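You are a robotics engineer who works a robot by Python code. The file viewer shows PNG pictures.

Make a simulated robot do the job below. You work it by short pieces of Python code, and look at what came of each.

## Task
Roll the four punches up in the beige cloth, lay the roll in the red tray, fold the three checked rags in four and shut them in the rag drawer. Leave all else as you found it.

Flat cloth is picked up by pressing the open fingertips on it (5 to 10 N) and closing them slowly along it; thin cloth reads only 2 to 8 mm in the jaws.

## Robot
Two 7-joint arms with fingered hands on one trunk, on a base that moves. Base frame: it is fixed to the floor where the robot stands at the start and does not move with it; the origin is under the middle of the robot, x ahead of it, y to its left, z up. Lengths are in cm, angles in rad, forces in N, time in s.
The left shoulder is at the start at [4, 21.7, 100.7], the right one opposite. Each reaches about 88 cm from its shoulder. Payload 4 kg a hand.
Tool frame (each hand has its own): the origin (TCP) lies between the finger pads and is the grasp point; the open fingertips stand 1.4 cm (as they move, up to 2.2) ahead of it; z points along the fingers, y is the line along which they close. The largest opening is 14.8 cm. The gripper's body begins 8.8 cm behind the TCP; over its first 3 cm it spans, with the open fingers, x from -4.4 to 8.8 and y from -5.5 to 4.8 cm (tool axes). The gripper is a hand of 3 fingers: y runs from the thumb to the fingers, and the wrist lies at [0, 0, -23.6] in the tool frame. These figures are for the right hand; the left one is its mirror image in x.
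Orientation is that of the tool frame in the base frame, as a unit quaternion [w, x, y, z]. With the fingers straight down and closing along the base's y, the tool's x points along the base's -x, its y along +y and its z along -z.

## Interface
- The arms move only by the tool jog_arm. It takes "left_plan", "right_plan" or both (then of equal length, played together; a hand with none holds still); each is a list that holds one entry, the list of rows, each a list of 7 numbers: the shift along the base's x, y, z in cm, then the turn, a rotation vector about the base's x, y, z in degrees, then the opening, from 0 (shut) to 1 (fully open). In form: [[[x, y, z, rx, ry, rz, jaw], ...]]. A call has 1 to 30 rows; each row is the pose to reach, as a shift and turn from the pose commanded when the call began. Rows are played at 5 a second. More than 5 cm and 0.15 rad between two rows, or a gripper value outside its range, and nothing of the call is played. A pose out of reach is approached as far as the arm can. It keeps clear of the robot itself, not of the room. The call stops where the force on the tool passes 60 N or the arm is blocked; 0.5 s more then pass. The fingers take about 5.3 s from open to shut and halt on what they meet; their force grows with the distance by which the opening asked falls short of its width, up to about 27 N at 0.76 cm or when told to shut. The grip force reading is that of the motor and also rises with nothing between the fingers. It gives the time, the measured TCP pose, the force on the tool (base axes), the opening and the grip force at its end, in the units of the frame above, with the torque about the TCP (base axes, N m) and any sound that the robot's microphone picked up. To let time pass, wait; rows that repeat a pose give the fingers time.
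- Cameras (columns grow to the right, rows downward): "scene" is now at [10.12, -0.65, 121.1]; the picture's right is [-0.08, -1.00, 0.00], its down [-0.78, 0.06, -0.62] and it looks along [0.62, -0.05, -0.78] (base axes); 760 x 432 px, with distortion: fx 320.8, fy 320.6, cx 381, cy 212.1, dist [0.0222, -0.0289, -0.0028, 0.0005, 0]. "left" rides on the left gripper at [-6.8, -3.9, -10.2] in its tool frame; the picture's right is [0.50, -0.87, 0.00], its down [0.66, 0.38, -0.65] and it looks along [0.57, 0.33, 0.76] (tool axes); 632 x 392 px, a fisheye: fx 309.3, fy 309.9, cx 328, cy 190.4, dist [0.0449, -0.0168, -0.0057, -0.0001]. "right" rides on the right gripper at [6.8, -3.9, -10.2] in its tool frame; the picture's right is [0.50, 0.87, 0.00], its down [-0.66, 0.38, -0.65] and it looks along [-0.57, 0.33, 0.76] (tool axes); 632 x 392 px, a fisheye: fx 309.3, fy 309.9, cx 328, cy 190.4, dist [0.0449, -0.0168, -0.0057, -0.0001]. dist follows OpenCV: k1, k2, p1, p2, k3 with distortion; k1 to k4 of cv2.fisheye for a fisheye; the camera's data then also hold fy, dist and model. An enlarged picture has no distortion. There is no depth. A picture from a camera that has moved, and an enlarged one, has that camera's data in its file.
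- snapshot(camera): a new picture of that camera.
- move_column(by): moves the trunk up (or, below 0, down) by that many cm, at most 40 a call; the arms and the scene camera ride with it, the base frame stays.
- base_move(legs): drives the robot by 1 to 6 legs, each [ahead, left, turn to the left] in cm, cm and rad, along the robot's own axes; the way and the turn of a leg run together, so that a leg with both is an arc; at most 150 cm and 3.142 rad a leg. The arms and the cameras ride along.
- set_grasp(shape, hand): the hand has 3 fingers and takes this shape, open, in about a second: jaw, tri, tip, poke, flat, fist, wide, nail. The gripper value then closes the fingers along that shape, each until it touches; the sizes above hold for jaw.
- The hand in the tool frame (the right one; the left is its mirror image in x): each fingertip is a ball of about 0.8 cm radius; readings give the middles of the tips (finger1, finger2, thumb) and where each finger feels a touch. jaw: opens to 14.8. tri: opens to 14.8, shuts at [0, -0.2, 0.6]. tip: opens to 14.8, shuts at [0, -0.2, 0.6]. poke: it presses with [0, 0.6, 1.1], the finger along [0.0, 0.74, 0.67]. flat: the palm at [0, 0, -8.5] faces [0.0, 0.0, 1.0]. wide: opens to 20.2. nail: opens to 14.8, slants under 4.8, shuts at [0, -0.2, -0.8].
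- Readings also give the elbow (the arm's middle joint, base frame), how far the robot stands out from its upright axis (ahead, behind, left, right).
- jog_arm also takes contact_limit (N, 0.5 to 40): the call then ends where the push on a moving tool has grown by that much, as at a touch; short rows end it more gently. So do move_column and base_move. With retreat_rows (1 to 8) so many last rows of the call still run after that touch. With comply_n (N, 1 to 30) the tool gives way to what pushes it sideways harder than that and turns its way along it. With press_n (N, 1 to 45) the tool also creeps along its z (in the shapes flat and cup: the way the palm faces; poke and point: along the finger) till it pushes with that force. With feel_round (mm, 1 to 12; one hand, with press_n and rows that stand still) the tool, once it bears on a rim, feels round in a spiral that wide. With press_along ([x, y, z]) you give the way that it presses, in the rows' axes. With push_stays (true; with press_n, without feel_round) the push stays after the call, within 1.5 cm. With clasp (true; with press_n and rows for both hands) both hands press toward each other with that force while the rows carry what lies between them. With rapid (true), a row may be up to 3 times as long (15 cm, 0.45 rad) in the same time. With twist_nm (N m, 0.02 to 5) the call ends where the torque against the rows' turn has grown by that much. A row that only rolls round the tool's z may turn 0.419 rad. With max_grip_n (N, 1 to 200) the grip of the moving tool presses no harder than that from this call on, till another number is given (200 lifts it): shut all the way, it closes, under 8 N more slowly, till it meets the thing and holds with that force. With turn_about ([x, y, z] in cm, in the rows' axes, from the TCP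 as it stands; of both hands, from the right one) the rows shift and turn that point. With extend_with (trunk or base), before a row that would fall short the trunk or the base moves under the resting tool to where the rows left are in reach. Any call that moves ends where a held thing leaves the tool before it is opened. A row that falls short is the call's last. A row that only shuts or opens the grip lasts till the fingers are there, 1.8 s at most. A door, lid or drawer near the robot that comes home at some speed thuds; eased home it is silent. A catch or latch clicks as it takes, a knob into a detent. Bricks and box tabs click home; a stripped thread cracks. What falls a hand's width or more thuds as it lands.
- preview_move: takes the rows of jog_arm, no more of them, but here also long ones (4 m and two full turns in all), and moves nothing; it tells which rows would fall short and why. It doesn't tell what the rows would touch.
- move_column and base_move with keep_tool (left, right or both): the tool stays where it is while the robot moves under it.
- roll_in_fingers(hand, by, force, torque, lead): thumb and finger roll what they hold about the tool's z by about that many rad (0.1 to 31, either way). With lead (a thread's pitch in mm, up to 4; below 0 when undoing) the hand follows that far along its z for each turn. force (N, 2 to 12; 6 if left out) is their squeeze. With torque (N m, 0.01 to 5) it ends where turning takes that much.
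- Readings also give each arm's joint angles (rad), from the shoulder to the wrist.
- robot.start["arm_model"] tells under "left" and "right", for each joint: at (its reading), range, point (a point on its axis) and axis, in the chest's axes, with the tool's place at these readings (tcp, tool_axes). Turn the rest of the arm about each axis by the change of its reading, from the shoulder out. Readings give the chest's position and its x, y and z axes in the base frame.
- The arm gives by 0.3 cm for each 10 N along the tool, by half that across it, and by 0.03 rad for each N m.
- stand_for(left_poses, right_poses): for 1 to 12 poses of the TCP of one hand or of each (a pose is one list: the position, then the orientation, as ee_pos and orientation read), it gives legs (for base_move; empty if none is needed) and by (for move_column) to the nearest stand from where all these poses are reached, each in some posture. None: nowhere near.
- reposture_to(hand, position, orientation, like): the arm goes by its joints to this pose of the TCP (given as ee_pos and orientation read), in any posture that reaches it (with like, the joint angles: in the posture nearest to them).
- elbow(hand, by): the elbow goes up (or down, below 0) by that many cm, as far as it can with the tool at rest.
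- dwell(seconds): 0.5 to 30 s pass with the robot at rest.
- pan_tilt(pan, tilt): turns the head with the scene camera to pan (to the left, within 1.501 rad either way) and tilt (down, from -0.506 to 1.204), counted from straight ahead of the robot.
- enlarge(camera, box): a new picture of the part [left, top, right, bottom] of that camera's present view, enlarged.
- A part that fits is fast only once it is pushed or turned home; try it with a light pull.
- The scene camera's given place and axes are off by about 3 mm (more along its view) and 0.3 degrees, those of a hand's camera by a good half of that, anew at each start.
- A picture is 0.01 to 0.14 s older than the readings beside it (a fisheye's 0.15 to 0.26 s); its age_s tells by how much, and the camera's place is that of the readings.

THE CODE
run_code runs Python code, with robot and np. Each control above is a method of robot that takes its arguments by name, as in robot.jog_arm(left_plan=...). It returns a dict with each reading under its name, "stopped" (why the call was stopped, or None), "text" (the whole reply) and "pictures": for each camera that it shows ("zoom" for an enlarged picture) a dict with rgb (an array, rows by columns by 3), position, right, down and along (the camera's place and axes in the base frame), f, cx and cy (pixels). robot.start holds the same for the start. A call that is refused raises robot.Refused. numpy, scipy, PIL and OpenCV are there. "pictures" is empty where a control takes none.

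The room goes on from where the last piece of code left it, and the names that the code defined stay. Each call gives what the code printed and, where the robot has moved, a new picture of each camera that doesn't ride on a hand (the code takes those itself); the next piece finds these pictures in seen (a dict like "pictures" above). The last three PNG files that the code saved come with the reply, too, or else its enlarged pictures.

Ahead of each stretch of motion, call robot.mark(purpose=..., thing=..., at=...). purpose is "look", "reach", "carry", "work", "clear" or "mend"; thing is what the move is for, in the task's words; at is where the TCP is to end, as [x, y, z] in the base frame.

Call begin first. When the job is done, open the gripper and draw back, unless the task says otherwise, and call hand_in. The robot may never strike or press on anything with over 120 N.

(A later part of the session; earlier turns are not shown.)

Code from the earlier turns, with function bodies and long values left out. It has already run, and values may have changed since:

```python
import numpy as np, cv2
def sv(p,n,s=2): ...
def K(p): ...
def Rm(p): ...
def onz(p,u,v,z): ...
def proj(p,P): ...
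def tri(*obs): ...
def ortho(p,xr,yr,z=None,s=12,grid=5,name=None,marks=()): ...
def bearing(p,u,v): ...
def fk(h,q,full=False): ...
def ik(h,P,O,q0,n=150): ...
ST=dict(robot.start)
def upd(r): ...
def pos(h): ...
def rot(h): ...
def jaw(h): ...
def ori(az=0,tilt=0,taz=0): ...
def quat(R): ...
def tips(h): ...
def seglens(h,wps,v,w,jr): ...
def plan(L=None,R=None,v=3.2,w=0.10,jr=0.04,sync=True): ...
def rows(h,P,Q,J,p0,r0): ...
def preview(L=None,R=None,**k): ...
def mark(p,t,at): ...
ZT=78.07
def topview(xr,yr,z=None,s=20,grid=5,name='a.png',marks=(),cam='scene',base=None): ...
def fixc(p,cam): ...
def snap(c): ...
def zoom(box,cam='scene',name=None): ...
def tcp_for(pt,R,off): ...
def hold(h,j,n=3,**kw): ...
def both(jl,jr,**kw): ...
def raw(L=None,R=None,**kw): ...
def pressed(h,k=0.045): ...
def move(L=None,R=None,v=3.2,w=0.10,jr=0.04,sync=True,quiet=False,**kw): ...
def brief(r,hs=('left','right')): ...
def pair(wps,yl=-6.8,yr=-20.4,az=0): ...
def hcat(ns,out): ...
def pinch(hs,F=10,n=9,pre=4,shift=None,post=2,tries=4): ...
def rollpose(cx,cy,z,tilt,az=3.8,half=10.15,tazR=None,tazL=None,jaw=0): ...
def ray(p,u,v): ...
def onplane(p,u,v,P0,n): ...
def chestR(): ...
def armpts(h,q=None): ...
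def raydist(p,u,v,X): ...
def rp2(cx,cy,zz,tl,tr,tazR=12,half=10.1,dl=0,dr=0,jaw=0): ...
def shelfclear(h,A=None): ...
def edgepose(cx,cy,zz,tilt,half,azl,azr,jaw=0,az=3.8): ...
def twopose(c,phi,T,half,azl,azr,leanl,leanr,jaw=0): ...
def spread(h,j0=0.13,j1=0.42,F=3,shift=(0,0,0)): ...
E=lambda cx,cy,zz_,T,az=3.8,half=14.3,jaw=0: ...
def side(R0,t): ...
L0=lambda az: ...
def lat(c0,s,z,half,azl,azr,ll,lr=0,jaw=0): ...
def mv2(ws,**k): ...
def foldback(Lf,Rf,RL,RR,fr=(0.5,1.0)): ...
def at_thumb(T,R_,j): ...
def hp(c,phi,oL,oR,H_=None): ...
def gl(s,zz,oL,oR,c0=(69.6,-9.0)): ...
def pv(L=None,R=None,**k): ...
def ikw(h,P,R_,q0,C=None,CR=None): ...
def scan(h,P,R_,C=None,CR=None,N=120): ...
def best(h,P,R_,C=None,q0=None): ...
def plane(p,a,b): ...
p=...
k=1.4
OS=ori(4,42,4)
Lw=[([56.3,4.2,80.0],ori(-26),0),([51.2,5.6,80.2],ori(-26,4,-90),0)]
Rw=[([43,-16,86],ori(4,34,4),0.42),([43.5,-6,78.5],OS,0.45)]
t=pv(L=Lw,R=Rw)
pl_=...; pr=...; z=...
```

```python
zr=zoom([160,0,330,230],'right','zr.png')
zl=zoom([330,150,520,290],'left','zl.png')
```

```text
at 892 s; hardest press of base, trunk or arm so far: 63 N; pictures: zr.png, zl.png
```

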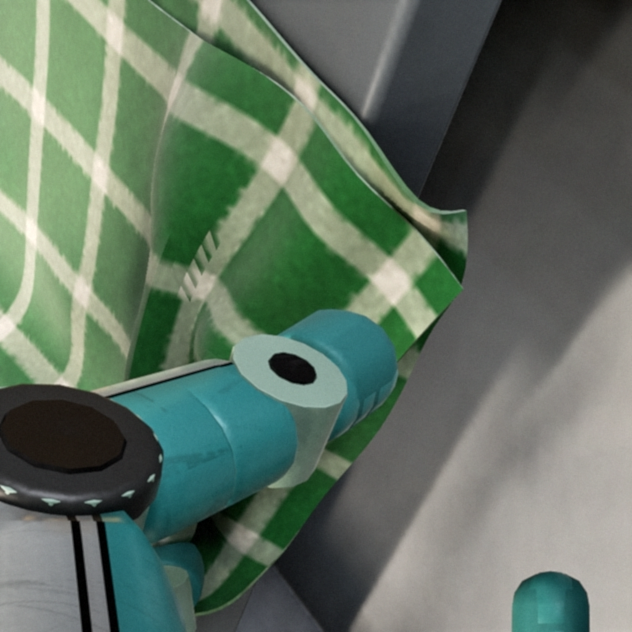

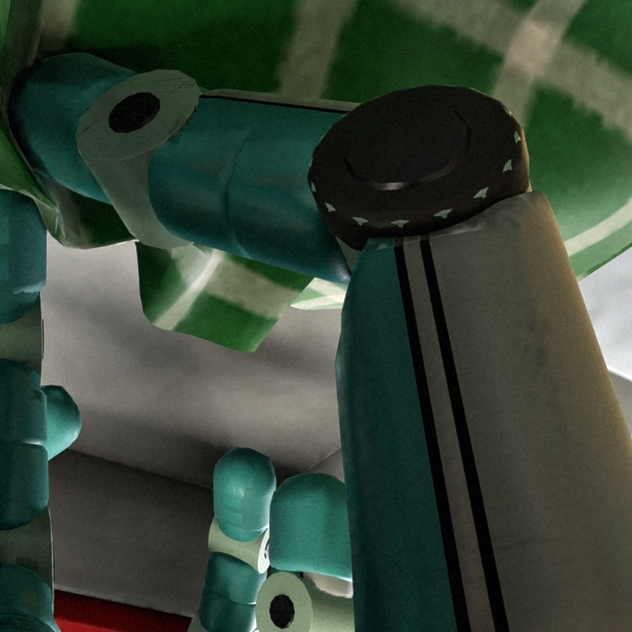

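```python
print('top corner',tri((zr,463,287),(zl,253,351)))
print('bottom corner',tri((zr,467,210),(zl,290,305)))
print('table edge',onz(zr,400,20,ZT).round(2),onz(zr,368,115,ZT).round(2))
for uv in[(437,325),(400,390),(345,485),(290,545)]:
    print(uv,[onz(zr,*uv,zz).round(1) for zz in(76.5,77.3,78)])
print(tips('right').round(2))
```

```text
top corner (array([47.67, -5.85, 76.76]), [0.99, 0.99])
bottom corner (array([48.91, -6.63, 75.93]), [1.24, 1.24])
table edge [51.72 -9.71 78.07] [51.57 -7.98 78.07]
(437, 325) [array([48.8, -5.1, 76.5]), array([48.2, -5.6, 77.3]), array([47.7, -6. , 78. ])]
(400, 390) [array([48.8, -3. , 76.5]), array([48.2, -3.7, 77.3]), array([47.7, -4.2, 78. ])]
(345, 485) [array([48.8,  0.6, 76.5]), array([48.2, -0.2, 77.3]), array([47.7, -1. , 78. ])]
(290, 545) [array([49.5,  4.3, 76.5]), array([48.9,  3.2, 77.3]), array([48.3,  2.2, 78. ])]
[[42.67 -9.53 76.68]
 [42.17 -2.56 76.68]
 [46.88 -5.68 80.76]]
at 892 s; hardest press of base, trunk or arm so far: 63 N; pictures: none, as the robot has not moved
```

```python
def epi(pa,uva,pb,poly):
    out=[]
    poly=np.array(poly,float)
    for a,b in zip(poly[:-1],poly[1:]):
        for t in np.linspace(0,1,25):
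            q=a+(b-a)*t;X,e=tri((pa,*uva),(pb,*q));out.append((e[0],X,q))
    e,X,q=min(out,key=lambda o:o[0]);return X.round(2),round(e,2),q.round()
topedge=[(463,287),(400,358),(330,420)]
botedge=[(467,210),(463,280),(420,360),(385,420),(345,480),(285,550),(215,610)]
for uv in[(253,351),(200,338),(152,325),(295,305)]:
    print(uv,'top',epi(zl,uv,zr,topedge),'bot',epi(zl,uv,zr,botedge))
print('scene edge',[epi(z,uv,zr,botedge) for uv in[(225,342),(180,322)]])
```

```text
(253, 351) top (array([48.44, -2.93, 78.49]), 0.01, array([342., 410.])) bot (array([47.85, -3.83, 77.73]), 0.0, array([398., 398.]))
(200, 338) top (array([48.38, -2.04, 78.34]), 0.43, array([330., 420.])) bot (array([47.76, -2.15, 77.97]), 0.0, array([363., 452.]))
(152, 325) top (array([48.3 , -1.41, 78.05]), 0.9, array([330., 420.])) bot (array([47.75, -0.68, 78.21]), 0.0, array([332., 495.]))
(295, 305) top (array([48.9 , -4.55, 76.8 ]), 0.01, array([416., 340.])) bot (array([48.73, -4.82, 76.55]), 0.0, array([433., 337.]))
scene edge [(array([49.48,  3.69, 76.38]), 0.0, array([300., 532.])), (array([49.27,  5.26, 77.57]), 0.01, array([253., 578.]))]
at 892 s; hardest press of base, trunk or arm so far: 63 N; pictures: none, as the robot has not moved
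```

```python
def at_f1(h,T,R_,j):
    r_=0.8+7.4*j;sx=1 if h=='right' else -1
    return (np.array(T,float)-R_.apply([sx*0.866*r_,0.5*r_,0.6]),R_,j)
OS=ori(-56,43,4)
Rw=[at_f1('right',[43.3,-5.2,77.5],ori(-35,43,4),0.5),at_f1('right',[46.2,-4.6,75.7],OS,0.5)]
Rw2=[at_f1('right',[48.7,-4.5,75.7],OS,0.5),at_f1('right',[49.8,-4.4,77.3],OS,0.46),at_f1('right',[49.9,-4.4,78.1],OS,0.3),at_f1('right',[49.9,-4.4,78.3],OS,0.0)]
print([w[0].round(1) for w in Rw+Rw2])
t=pv(R=Rw+Rw2);print(t)
if 'every row' in t:
    mark('reach','green checked rag',Rw2[-1][0])
    move(R=Rw,v=1.6,w=0.12)
    print(tips('right').round(2),ST['right_joint angles'])
    pr=snap('right'); sv(pr,'r.png',1.4)
    pl_=snap('left'); sv(pl_,'l.png',1.4)
```

```text
[array([45.8, -3.4, 80.8]), array([49.1, -4.4, 79.2]), array([51.6, -4.3, 79.2]), array([52.5, -4.2, 80.6]), array([51.7, -4.3, 80.6]), array([50.1, -4.4, 79.3])]
every row is in reach
hardest press of base, trunk or arm so far: 63 N | stops so far: 2
r t 895.4 pos [49.12, -4.48, 79.17] F [-1.4, -2.3, 2.0] w 7.28 g 0.0 tipz [75.71 80.29 80.23]
[[46.31 -4.77 75.71]
 [50.87 -0.39 80.29]
 [51.42 -8.2  80.23]] [1.794, 0.134, -1.929, 2.054, -2.794, 1.787, 2.545]
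at 895 s; hardest press of base, trunk or arm so far: 63 N; pictures: scene, r.png, l.png
```

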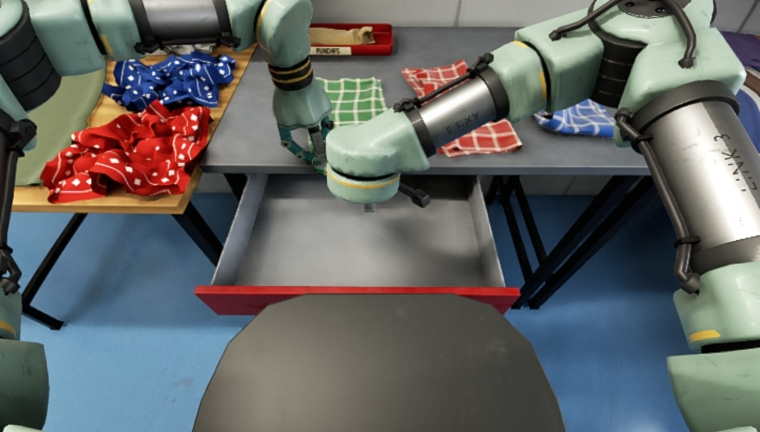

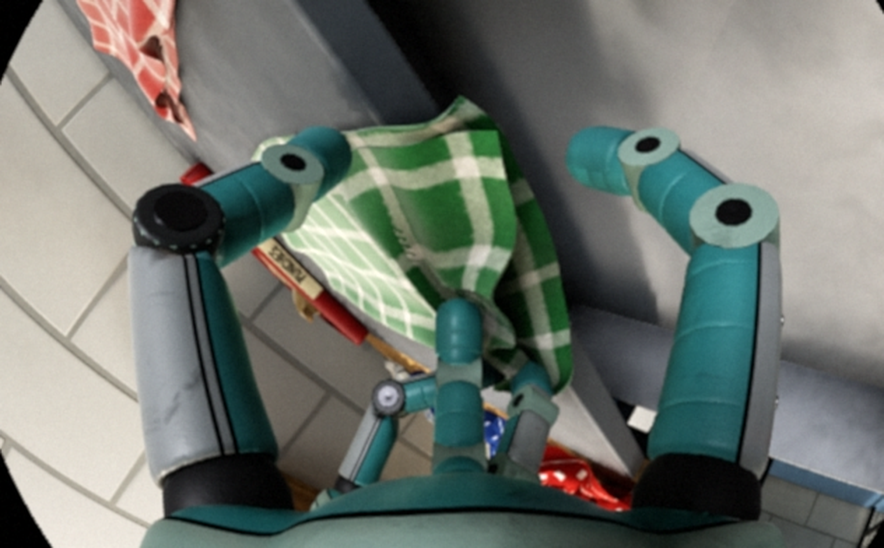

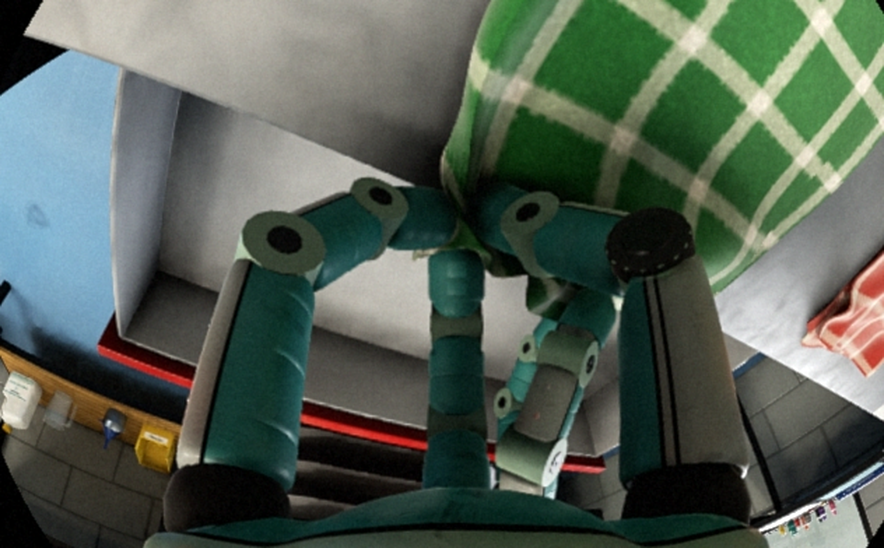

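```python
k=1.4
print('top corner',tri((zr,463,287),(pr,497/k,129/k)))
print('bottom corner',tri((zr,467,210),(pr,461/k,96/k)))
print('top cross',tri((zr,392,280),(pr,463/k,165/k)))
for uv in[(490,115),(515,160),(535,200),(552,250),(566,310)]:
    print(uv,epi(pr,(uv[0]/k,uv[1]/k),zr,botedge))
```

```text
top corner (array([49.5 , -5.72, 75.45]), [0.04, 0.04])
bottom corner (array([50.68, -6.95, 75.17]), [0.0, 0.0])
top cross (array([50.41, -5.13, 76.7 ]), [0.08, 0.08])
(490, 115) (array([50.5 , -5.75, 74.58]), 0.0, array([464., 260.]))
(515, 160) (array([49.79, -4.18, 75.1 ]), 0.01, array([438., 327.]))
(535, 200) (array([49.76, -2.25, 75.1 ]), 0.0, array([407., 382.]))
(552, 250) (array([49.32, -0.31, 75.79]), 0.02, array([368., 445.]))
(566, 310) (array([49.23,  2.72, 76.57]), 0.01, array([310., 521.]))
at 895 s; hardest press of base, trunk or arm so far: 63 N; pictures: none, as the robot has not moved
```

```python
OS=ori(-59,43.5,1)
Rw=[at_f1('right',[47.2,-4.0,74.4],OS,0.66)+(5,),at_f1('right',[49.0,-3.7,73.85],OS,0.68)+(2,),at_f1('right',[50.3,-3.6,74.1],OS,0.68)+(2,),at_f1('right',[50.35,-3.8,75.8],OS,0.62)+(3,),at_f1('right',[50.2,-4.1,77.6],OS,0.48)+(4,)]
Lw=[([51.1,6.0,80.2],ori(-26,11,-90),0,5)]+[([51.1,6.0,80.2],ori(-26,11,-90),0,w[3]) for w in Rw[1:]]
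print([w[0].round(1) for w in Rw])
t=pv(L=Lw,R=Rw);print(t)
if 'every row' in t:
    move(L=Lw,R=Rw,v=1.6)
    print(tips('right').round(2),ST['right_joint angles'])
    pr=snap('right'); sv(pr,'r.png',1.4)
    pl_=snap('left'); sv(pl_,'l.png',1.4)
```

```text
[array([50.9, -3.9, 78.7]), array([52.8, -3.6, 78.3]), array([54.1, -3.5, 78.5]), array([53.8, -3.7, 79.9]), array([52.9, -4.1, 81. ])]
every row is in reach
hardest press of base, trunk or arm so far: 63 N | stops so far: 2
l t 899.3 pos [51.11, 6.03, 80.21] F [0.1, 1.0, -0.5] w 1.54 g 27.3 tipz [79.85 80.1  79.96]
r t 899.3 pos [52.92, -4.05, 81.08] F [-1.3, -2.9, 1.9] w 6.75 g 0.1 tipz [77.8  82.08 82.13]
[[50.27 -4.08 77.8 ]
 [54.81 -0.34 82.08]
 [54.85 -7.61 82.13]] [1.801, 0.134, -1.892, 1.916, -2.745, 1.761, 2.461]
at 899 s; hardest press of base, trunk or arm so far: 63 N; pictures: scene, r.png, l.png
```

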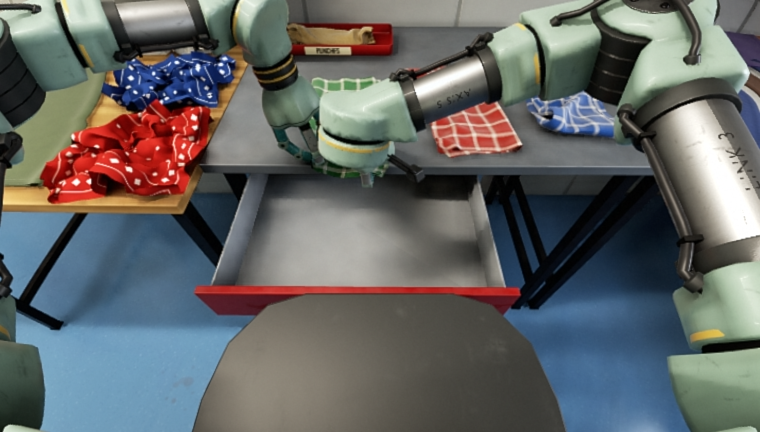

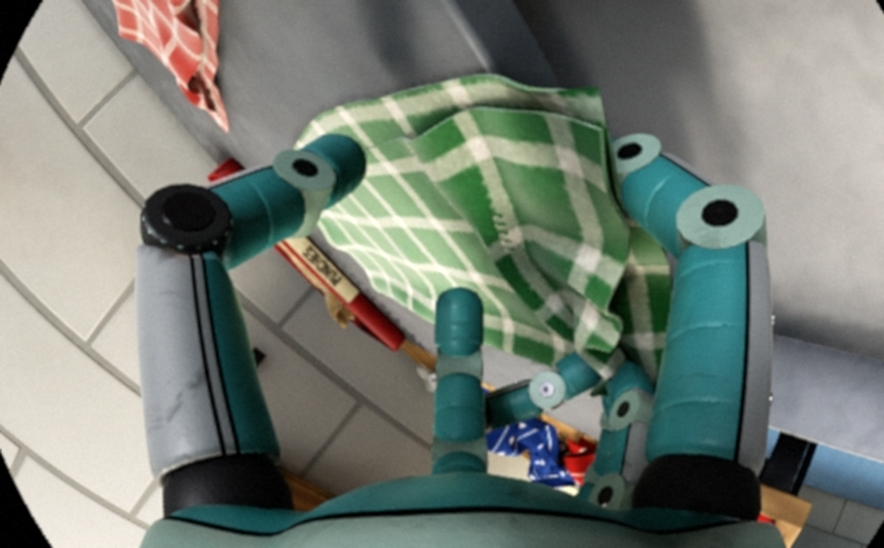

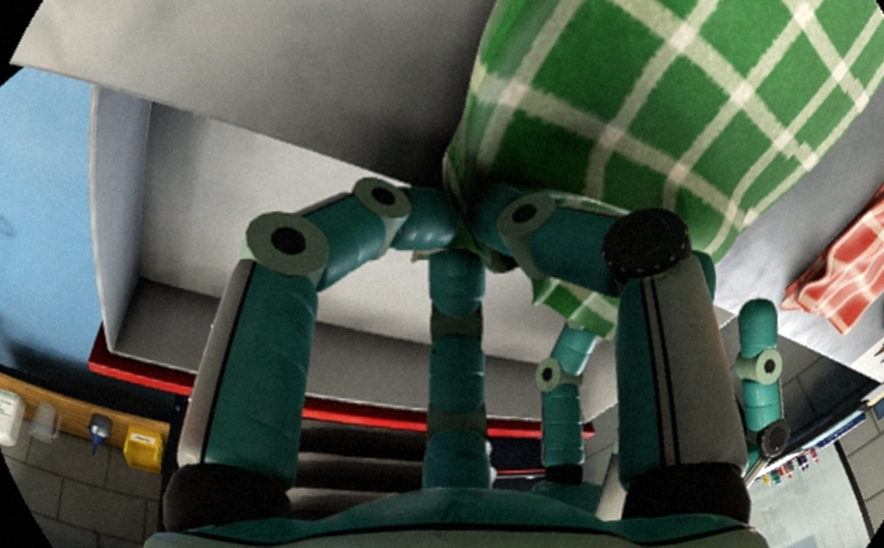

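```python
Rw=[at_f1('right',[50.25,-4.1,78.2],OS,0.3)+(6,),at_f1('right',[50.2,-4.1,78.5],OS,0.0)+(9,)]
print([w[0].round(1) for w in Rw])
move(R=Rw,max_grip_n=200)
raw(R=[[0,0,0,0,0,0,0]]*2)
print(ST['right_fingertips'])
pr=snap('right'); sv(pr,'r.png',1.4)
pl_=snap('left'); sv(pl_,'l.png',1.4)
```

```text
[array([52. , -4.1, 80.7]), array([50.4, -4.1, 79.5])]
hardest press of base, trunk or arm so far: 63 N | stops so far: 2
r t 903.0 pos [50.35, -4.06, 79.48] F [-1.6, -2.5, 2.4] w 0.0 g 4.9 tipz [78.05 79.29 79.19]
hardest press of base, trunk or arm so far: 63 N | stops so far: 2
r t 903.6 pos [50.34, -4.07, 79.48] F [-1.7, -2.5, 2.5] w 0.0 g 27.1 tipz [78.06 79.16 79.18]
[[1.0, 0.64, 0.83], [-0.58, 0.19, 0.82], [-0.03, -0.58, 0.71]]
at 904 s; hardest press of base, trunk or arm so far: 63 N; pictures: scene, r.png, l.png
```

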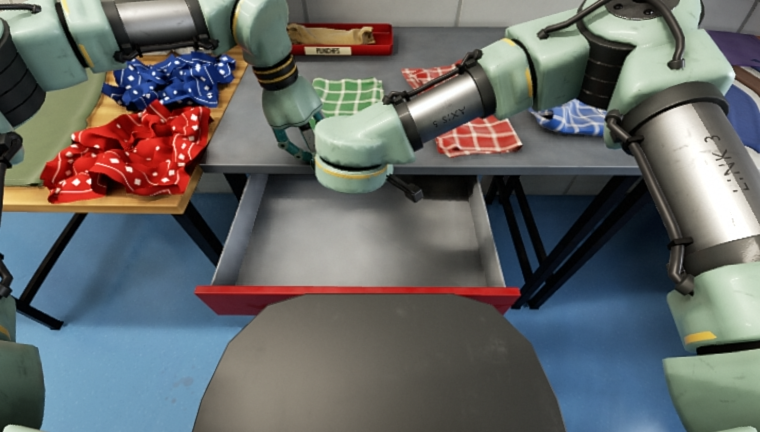

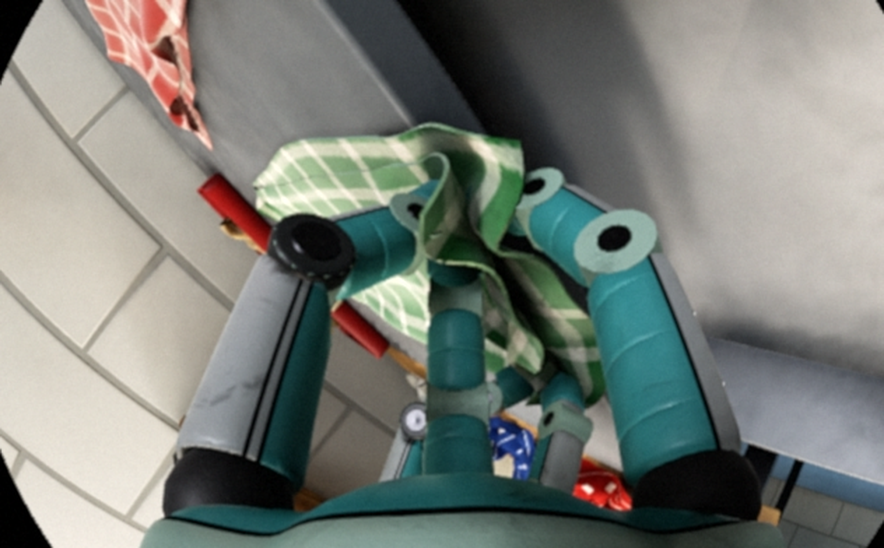

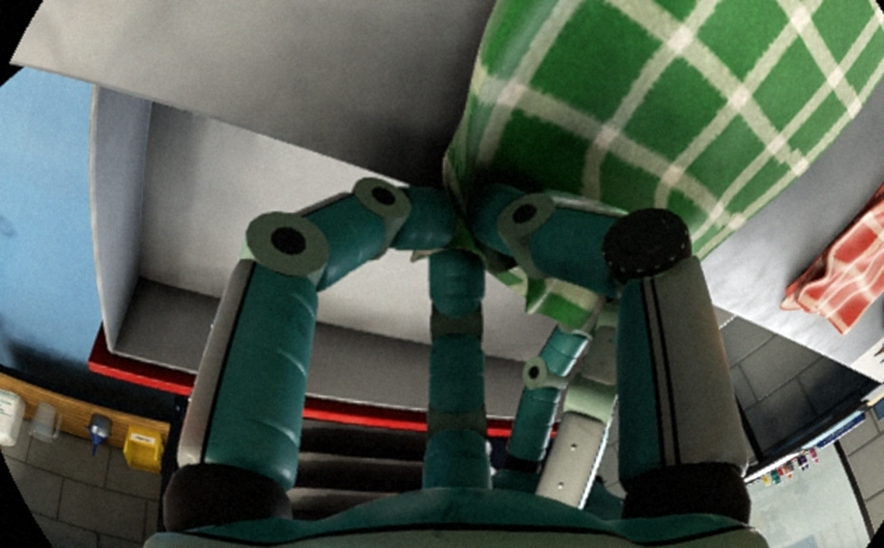

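```python
def oL(t,lean,az=-26): return side(ori(az,t,4),lean)
def oR(t,lean,az=-59): return side(ori(az,t,4),-lean)
ws=[(([51.1,6.0,86],oL(0,11),0),([50.8,-4.1,86],oR(37,0),0)),
    (([50.5,6.8,98],oL(0,10),0),([50.9,-3.4,98],oR(26,4),0)),
    (([45.5,8.5,109],oL(0,10),0),([46.2,-1.8,109],oR(14,8),0))]
t=pv(L=[a[0] for a in ws],R=[a[1] for a in ws]);print(t)
if 'every row' in t:
    mark('work','green checked rag',[45.5,8.5,109])
    mv2(ws,v=2.0)
    p=snap('scene'); sv(p,'s.png',1.5)
    pr=snap('right'); sv(pr,'r.png',1.4)
    pl_=snap('left'); sv(pl_,'l.png',1.4)
```

```text
every row is in reach
hardest press of base, trunk or arm so far: 63 N | stops so far: 2
l t 908.5 pos [45.43, 8.44, 109.03] F [0.5, 0.6, -0.5] w 1.54 g 26.9 tipz [108.67 108.91 108.78]
r t 908.5 pos [46.19, -1.83, 108.99] F [-0.3, 0.1, 0.0] w 0.0 g 27.8 tipz [107.97 108.37 108.34]
at 909 s; hardest press of base, trunk or arm so far: 63 N; pictures: scene, s.png, r.png, l.png
```

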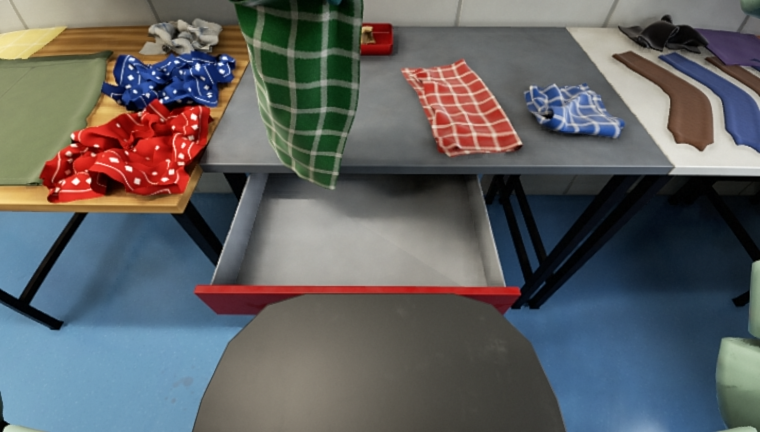

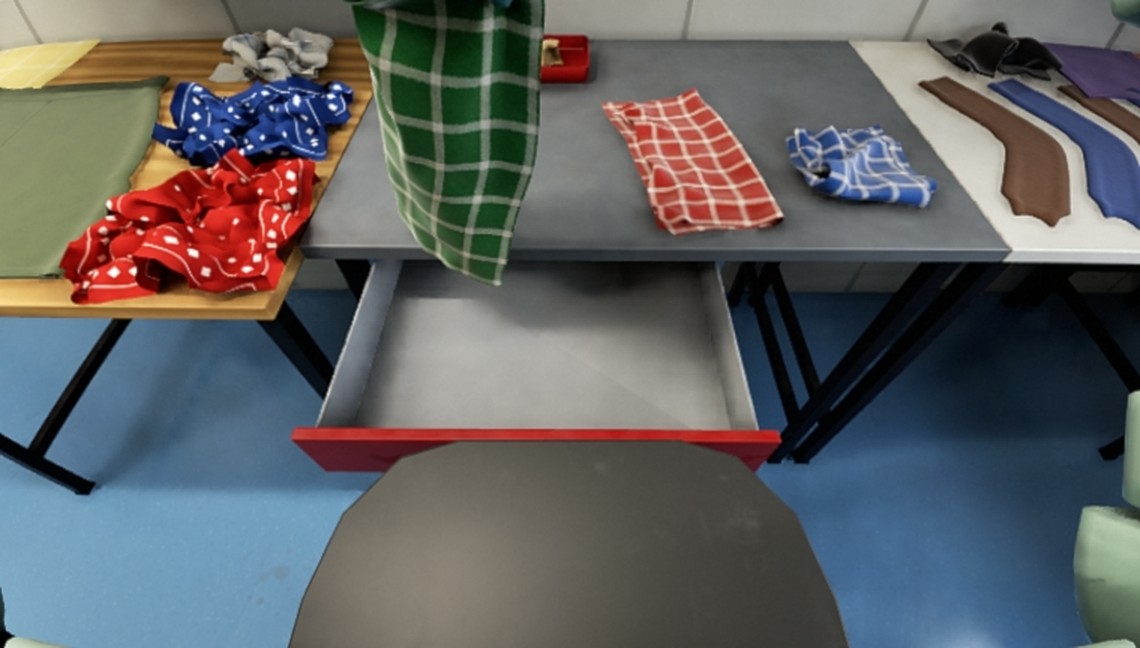

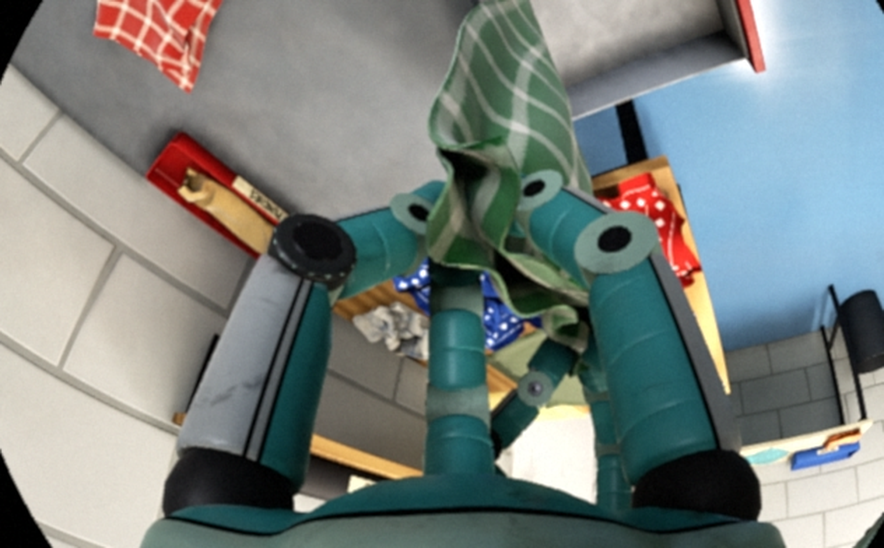

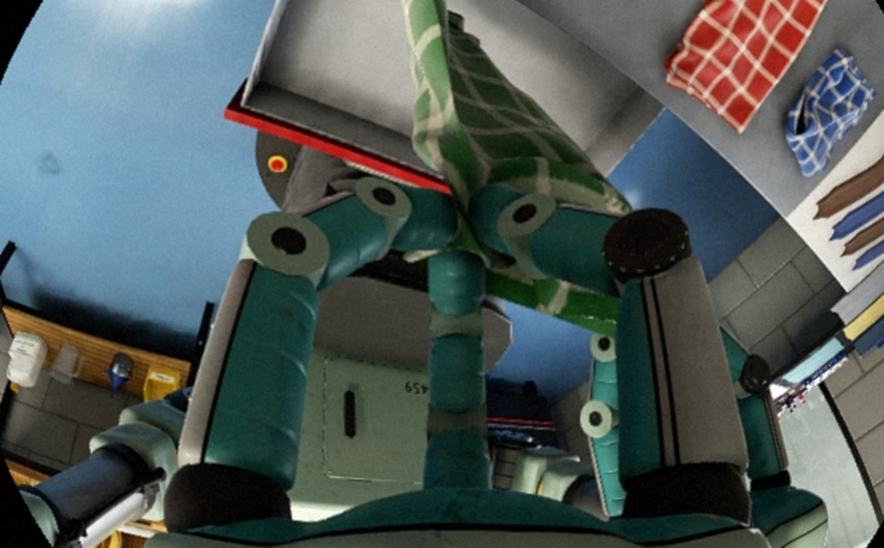

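```python
z=zoom([200,0,400,210],'scene','z.png')
zr=zoom([270,0,460,260],'right','zr.png')
zl=zoom([270,0,470,260],'left','zl.png')
```

```text
at 910 s; hardest press of base, trunk or arm so far: 63 N; pictures: z.png, zr.png, zl.png
```

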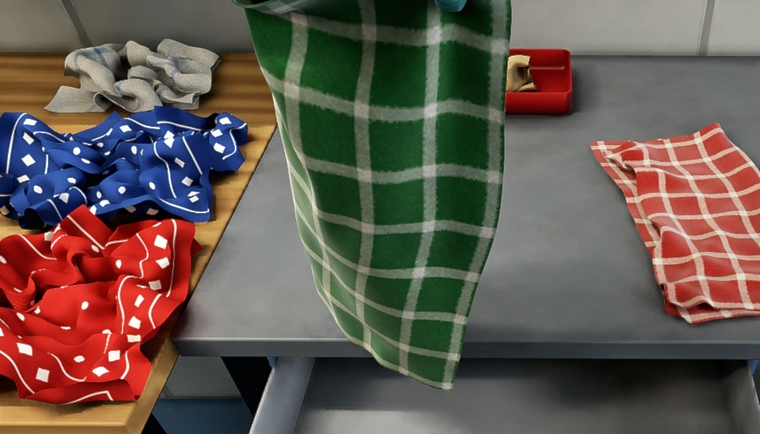

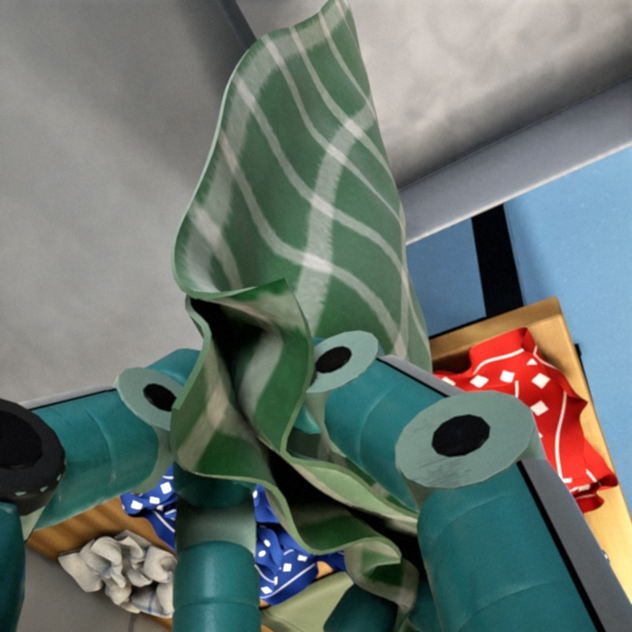

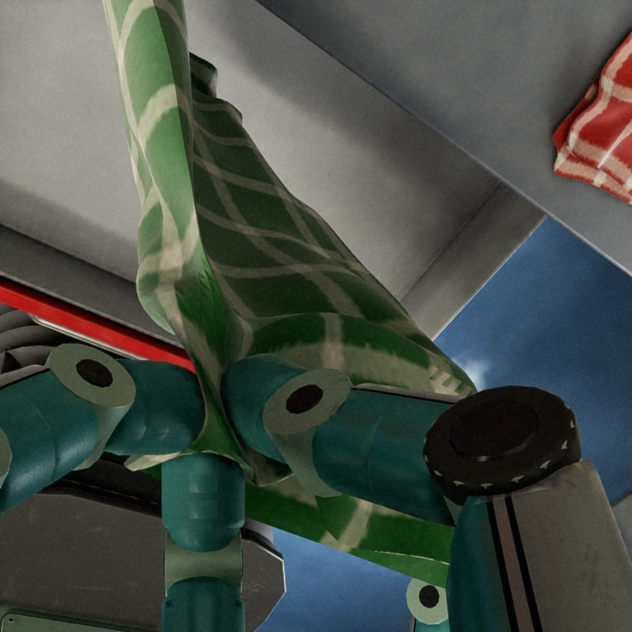

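```python
ws=[(([39,9.3,108],oL(0,10),0),([39.7,-1.1,108],oR(7,8),0)),
    (([32.0,9.3,102.5],oL(0,10),0),([32.7,-1.2,102.5],oR(2,8),0))]
t=pv(L=[a[0] for a in ws],R=[a[1] for a in ws]);print(t)
if 'every row' in t:
    mark('carry','green checked rag',[32,9.3,102.5])
    mv2(ws,v=1.6)
    import time;time.sleep(1.5)
    p=snap('scene'); sv(p,'s.png',1.5)
    pr=snap('right'); sv(pr,'r.png',1.4)
    pl_=snap('left'); sv(pl_,'l.png',1.4)
```

```text
every row is in reach
hardest press of base, trunk or arm so far: 63 N | stops so far: 2
l t 913.0 pos [31.97, 9.29, 102.52] F [0.7, 0.5, -0.7] w 1.54 g 26.8 tipz [102.16 102.4  102.27]
r t 913.0 pos [32.7, -1.22, 102.58] F [0.4, 0.5, 0.1] w 0.0 g 26.9 tipz [101.76 101.85 101.85]
at 914 s; hardest press of base, trunk or arm so far: 63 N; pictures: scene, s.png, r.png, l.png
```

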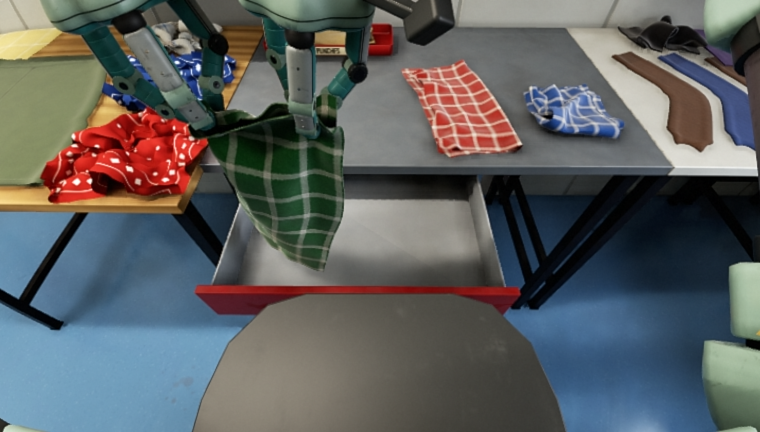

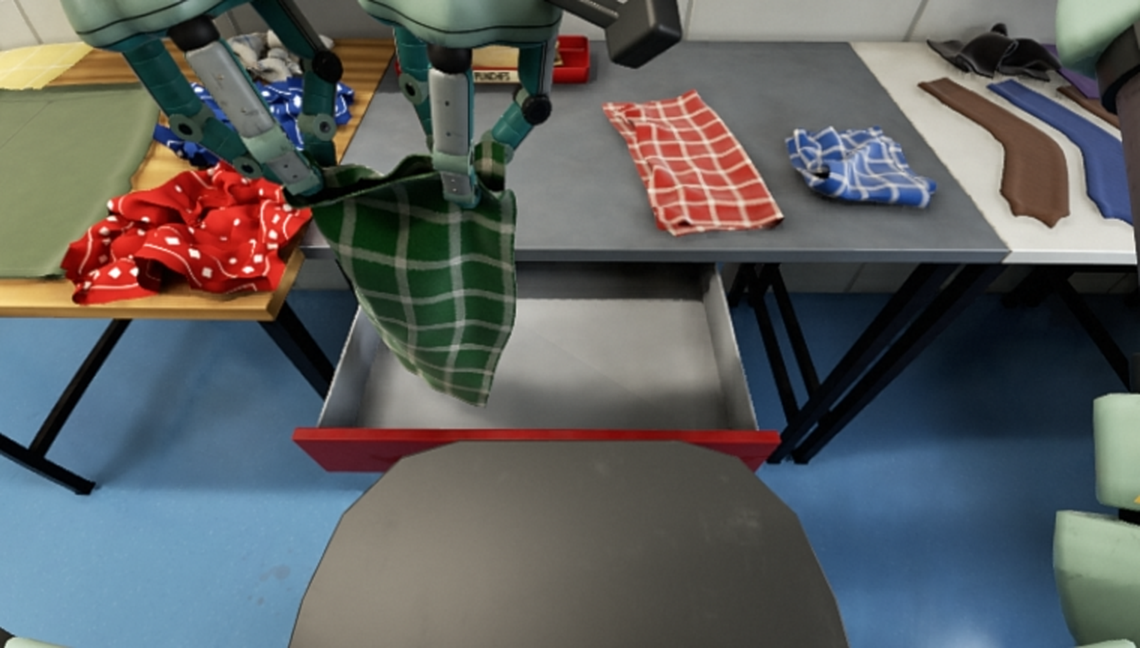

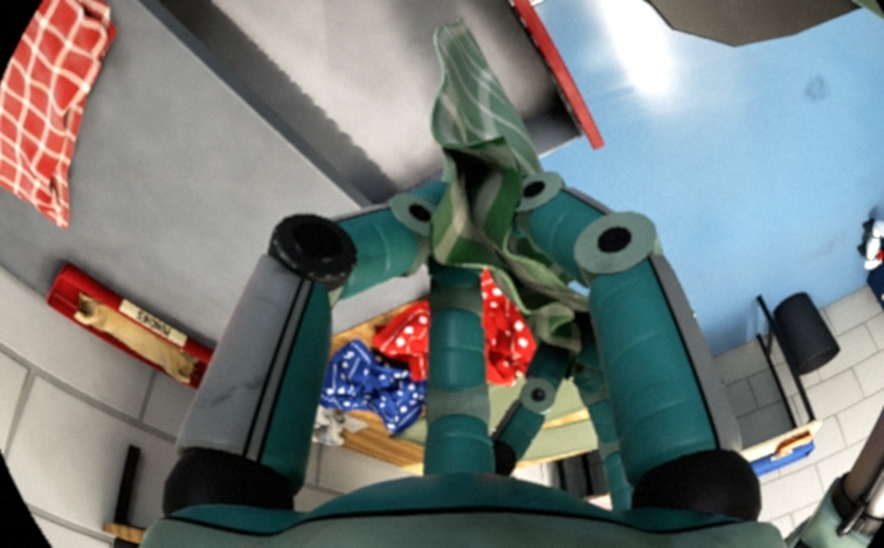

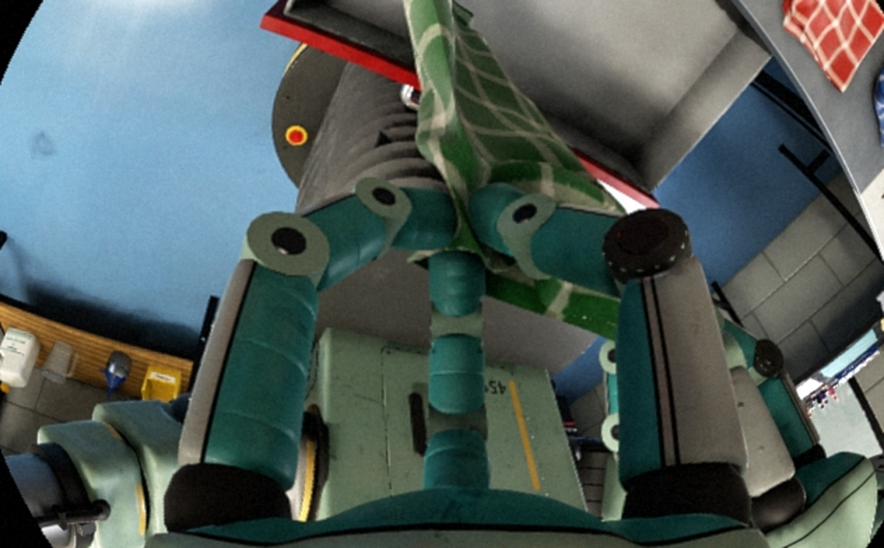

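```python
z=zoom([195,95,375,285],'scene','z.png')
zr=zoom([280,0,400,140],'right','zr.png')
zl=zoom([270,0,400,140],'left','zl.png')
print(tri((p,484/1.5,406/1.5),(pr,461/1.4,18/1.4)))
```

```text
(array([32.84,  2.53, 69.77]), [0.02, 0.02])
at 914 s; hardest press of base, trunk or arm so far: 63 N; pictures: z.png, zr.png, zl.png
```

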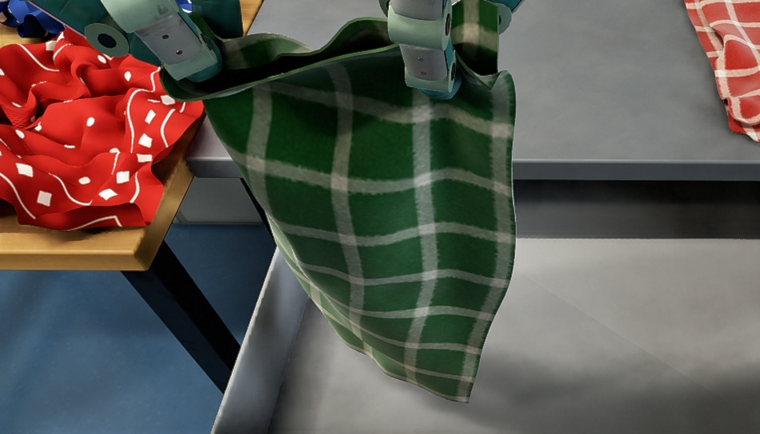

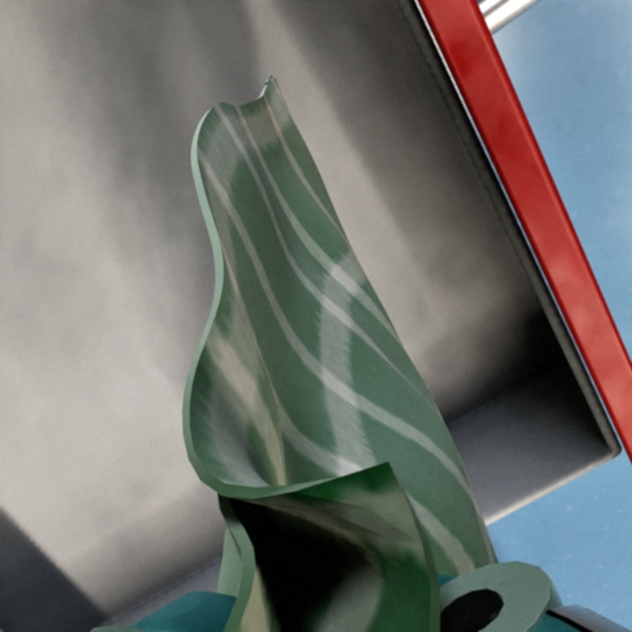

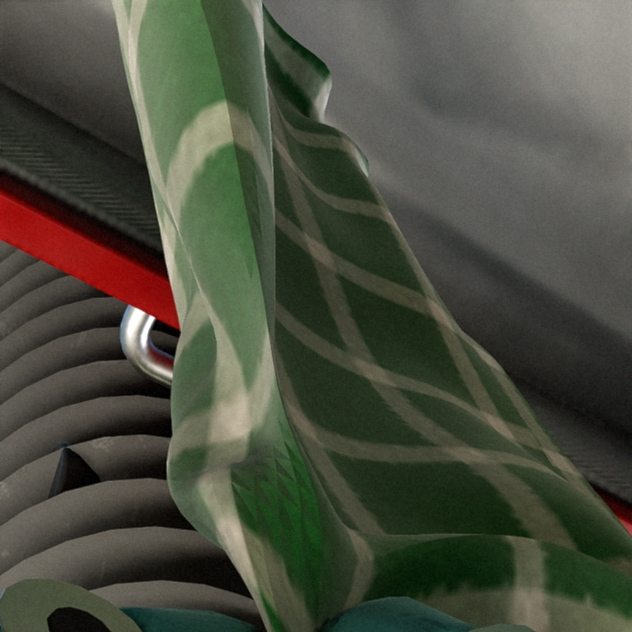

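```python
ws=[(([31.8,9.7,102.5],oL(-6,10,14),0),([32.5,-1.4,102.5],oR(2,8),0))]
t=pv(L=[a[0] for a in ws],R=[a[1] for a in ws]);print(t)
if 'every row' in t:
    mark('work','green checked rag',[31.8,9.7,102.5])
    mv2(ws,v=1.6,w=0.09)
    time.sleep(1.5)
    z=zoom([195,95,375,285],'scene','z.png')
    pr=snap('right'); sv(pr,'r.png',1.4)
    pl_=snap('left'); sv(pl_,'l.png',1.4)
```

```text
every row is in reach
hardest press of base, trunk or arm so far: 63 N | stops so far: 2
l t 916.5 pos [31.81, 9.69, 102.47] F [0.4, 0.0, -0.6] w 1.54 g 27.3 tipz [102.19 102.47 101.96]
r t 916.5 pos [32.53, -1.36, 102.49] F [1.0, 1.4, -0.4] w 0.0 g 27.1 tipz [101.62 101.75 101.77]
at 917 s; hardest press of base, trunk or arm so far: 63 N; pictures: scene, z.png, r.png, l.png
```

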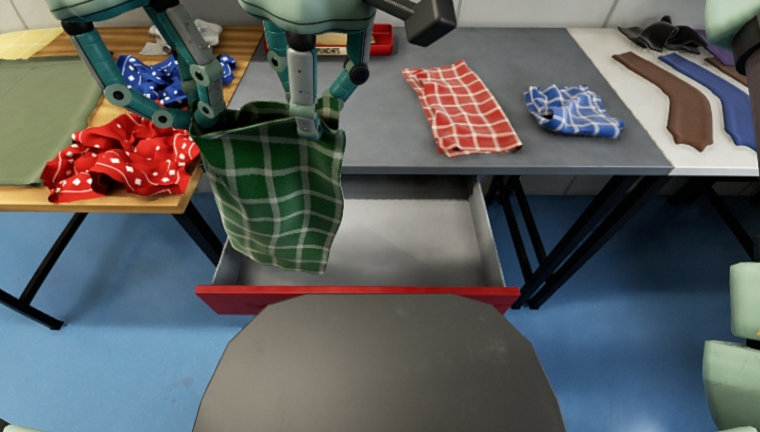

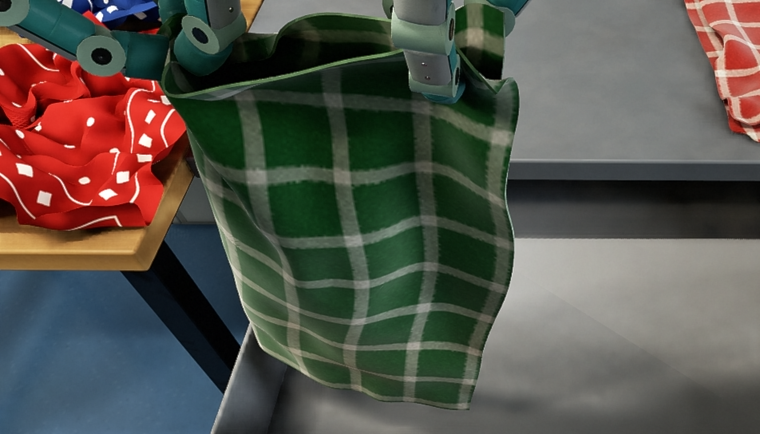

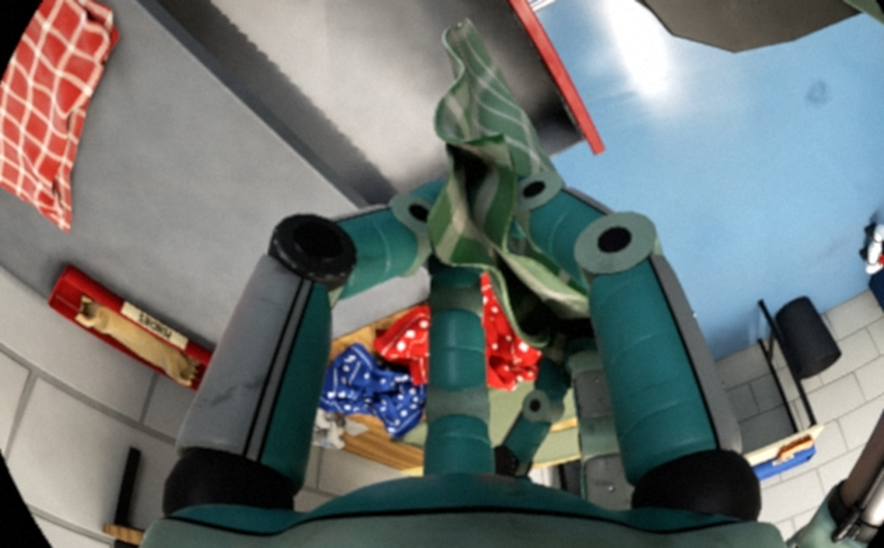

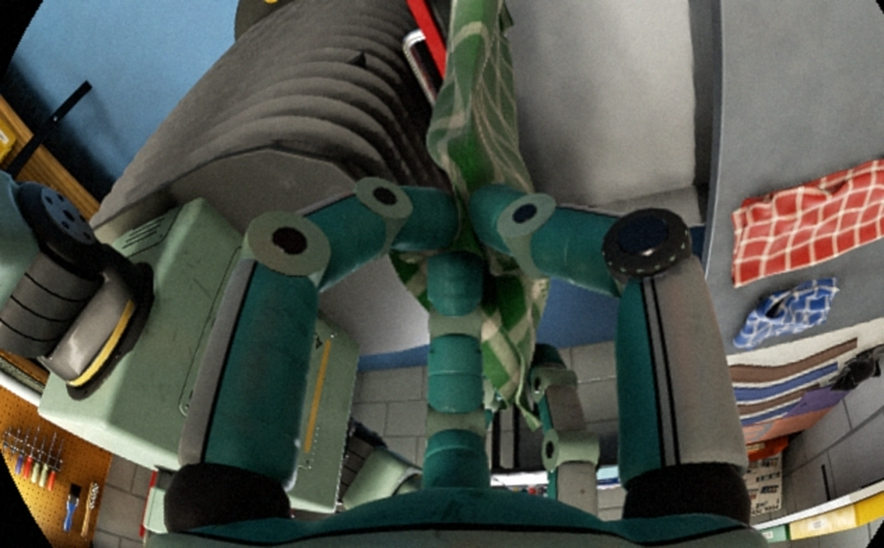

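```python
print(tri((z,468,409),(pr,467/1.4,19/1.4)))
for x in(30.5,32,33.5):
    print(x,[onplane(z,u,v,np.array([x,0,0.]),np.array([1.,0,0])).round(1) for u,v in[(258,345),(300,370),(352,390),(410,402),(468,409)]])
```

```text
(array([32.23,  2.32, 69.73]), [0.05, 0.05])
30.5 [array([30.5, 14.1, 80.1]), array([30.5, 12.3, 77.2]), array([30.5,  9.4, 74.8]), array([30.5,  5.5, 73.6]), array([30.5,  1.5, 73.2])]
32 [array([32. , 15.7, 77.5]), array([32. , 13.7, 74.4]), array([32. , 10.6, 71.9]), array([32. ,  6.5, 70.6]), array([32. ,  2.2, 70.2])]
33.5 [array([33.5, 17.2, 74.9]), array([33.5, 15.1, 71.6]), array([33.5, 11.8, 69. ]), array([33.5,  7.5, 67.7]), array([33.5,  2.9, 67.2])]
at 917 s; hardest press of base, trunk or arm so far: 63 N; pictures: none, as the robot has not moved
```

```python
def dp(x,zz,yR=-1.2,w=10.9,dz=-2.1,dx=-0.75,tl=-4,tr=2,azl=14,azr=-59,ll=10,lr=8):
    y=yR+(x-33)*0.07
    return (([x+dx,y+w,zz+dz],oL(tl,ll,azl),0),([x,y,zz],oR(tr,lr,azr),0))
a=[dp(32.9,101.8)]
b=[dp(33.6,99.3),dp(36.6,95.4),dp(45.5,87.3,tl=0),dp(50.2,83.7,tl=4,tr=5)]
t=pv(L=[x[0] for x in a+b],R=[x[1] for x in a+b]);print(t)
if 'every row' in t:
    mark('work','green checked rag',b[-1][1][0])
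    mv2(a+b,v=1.0,w=0.08)
    p=snap('scene'); sv(p,'s.png',1.5)
    ortho(p,(25,55),(-12,22),67.1,20,2,'o.png')
    pr=snap('right'); sv(pr,'r.png',1.4)
```

```text
every row is in reach
hardest press of base, trunk or arm so far: 63 N | stops so far: 2
l t 923.8 pos [49.44, 10.94, 81.57] F [-0.2, -1.0, 0.2] w 1.54 g 27.1 tipz [81.21 81.5  81.26]
r t 923.8 pos [50.12, 0.03, 83.63] F [0.0, 1.6, -0.4] w 0.0 g 27.1 tipz [82.7  82.92 82.92]
at 924 s; hardest press of base, trunk or arm so far: 63 N; pictures: scene, s.png, o.png, r.png
```

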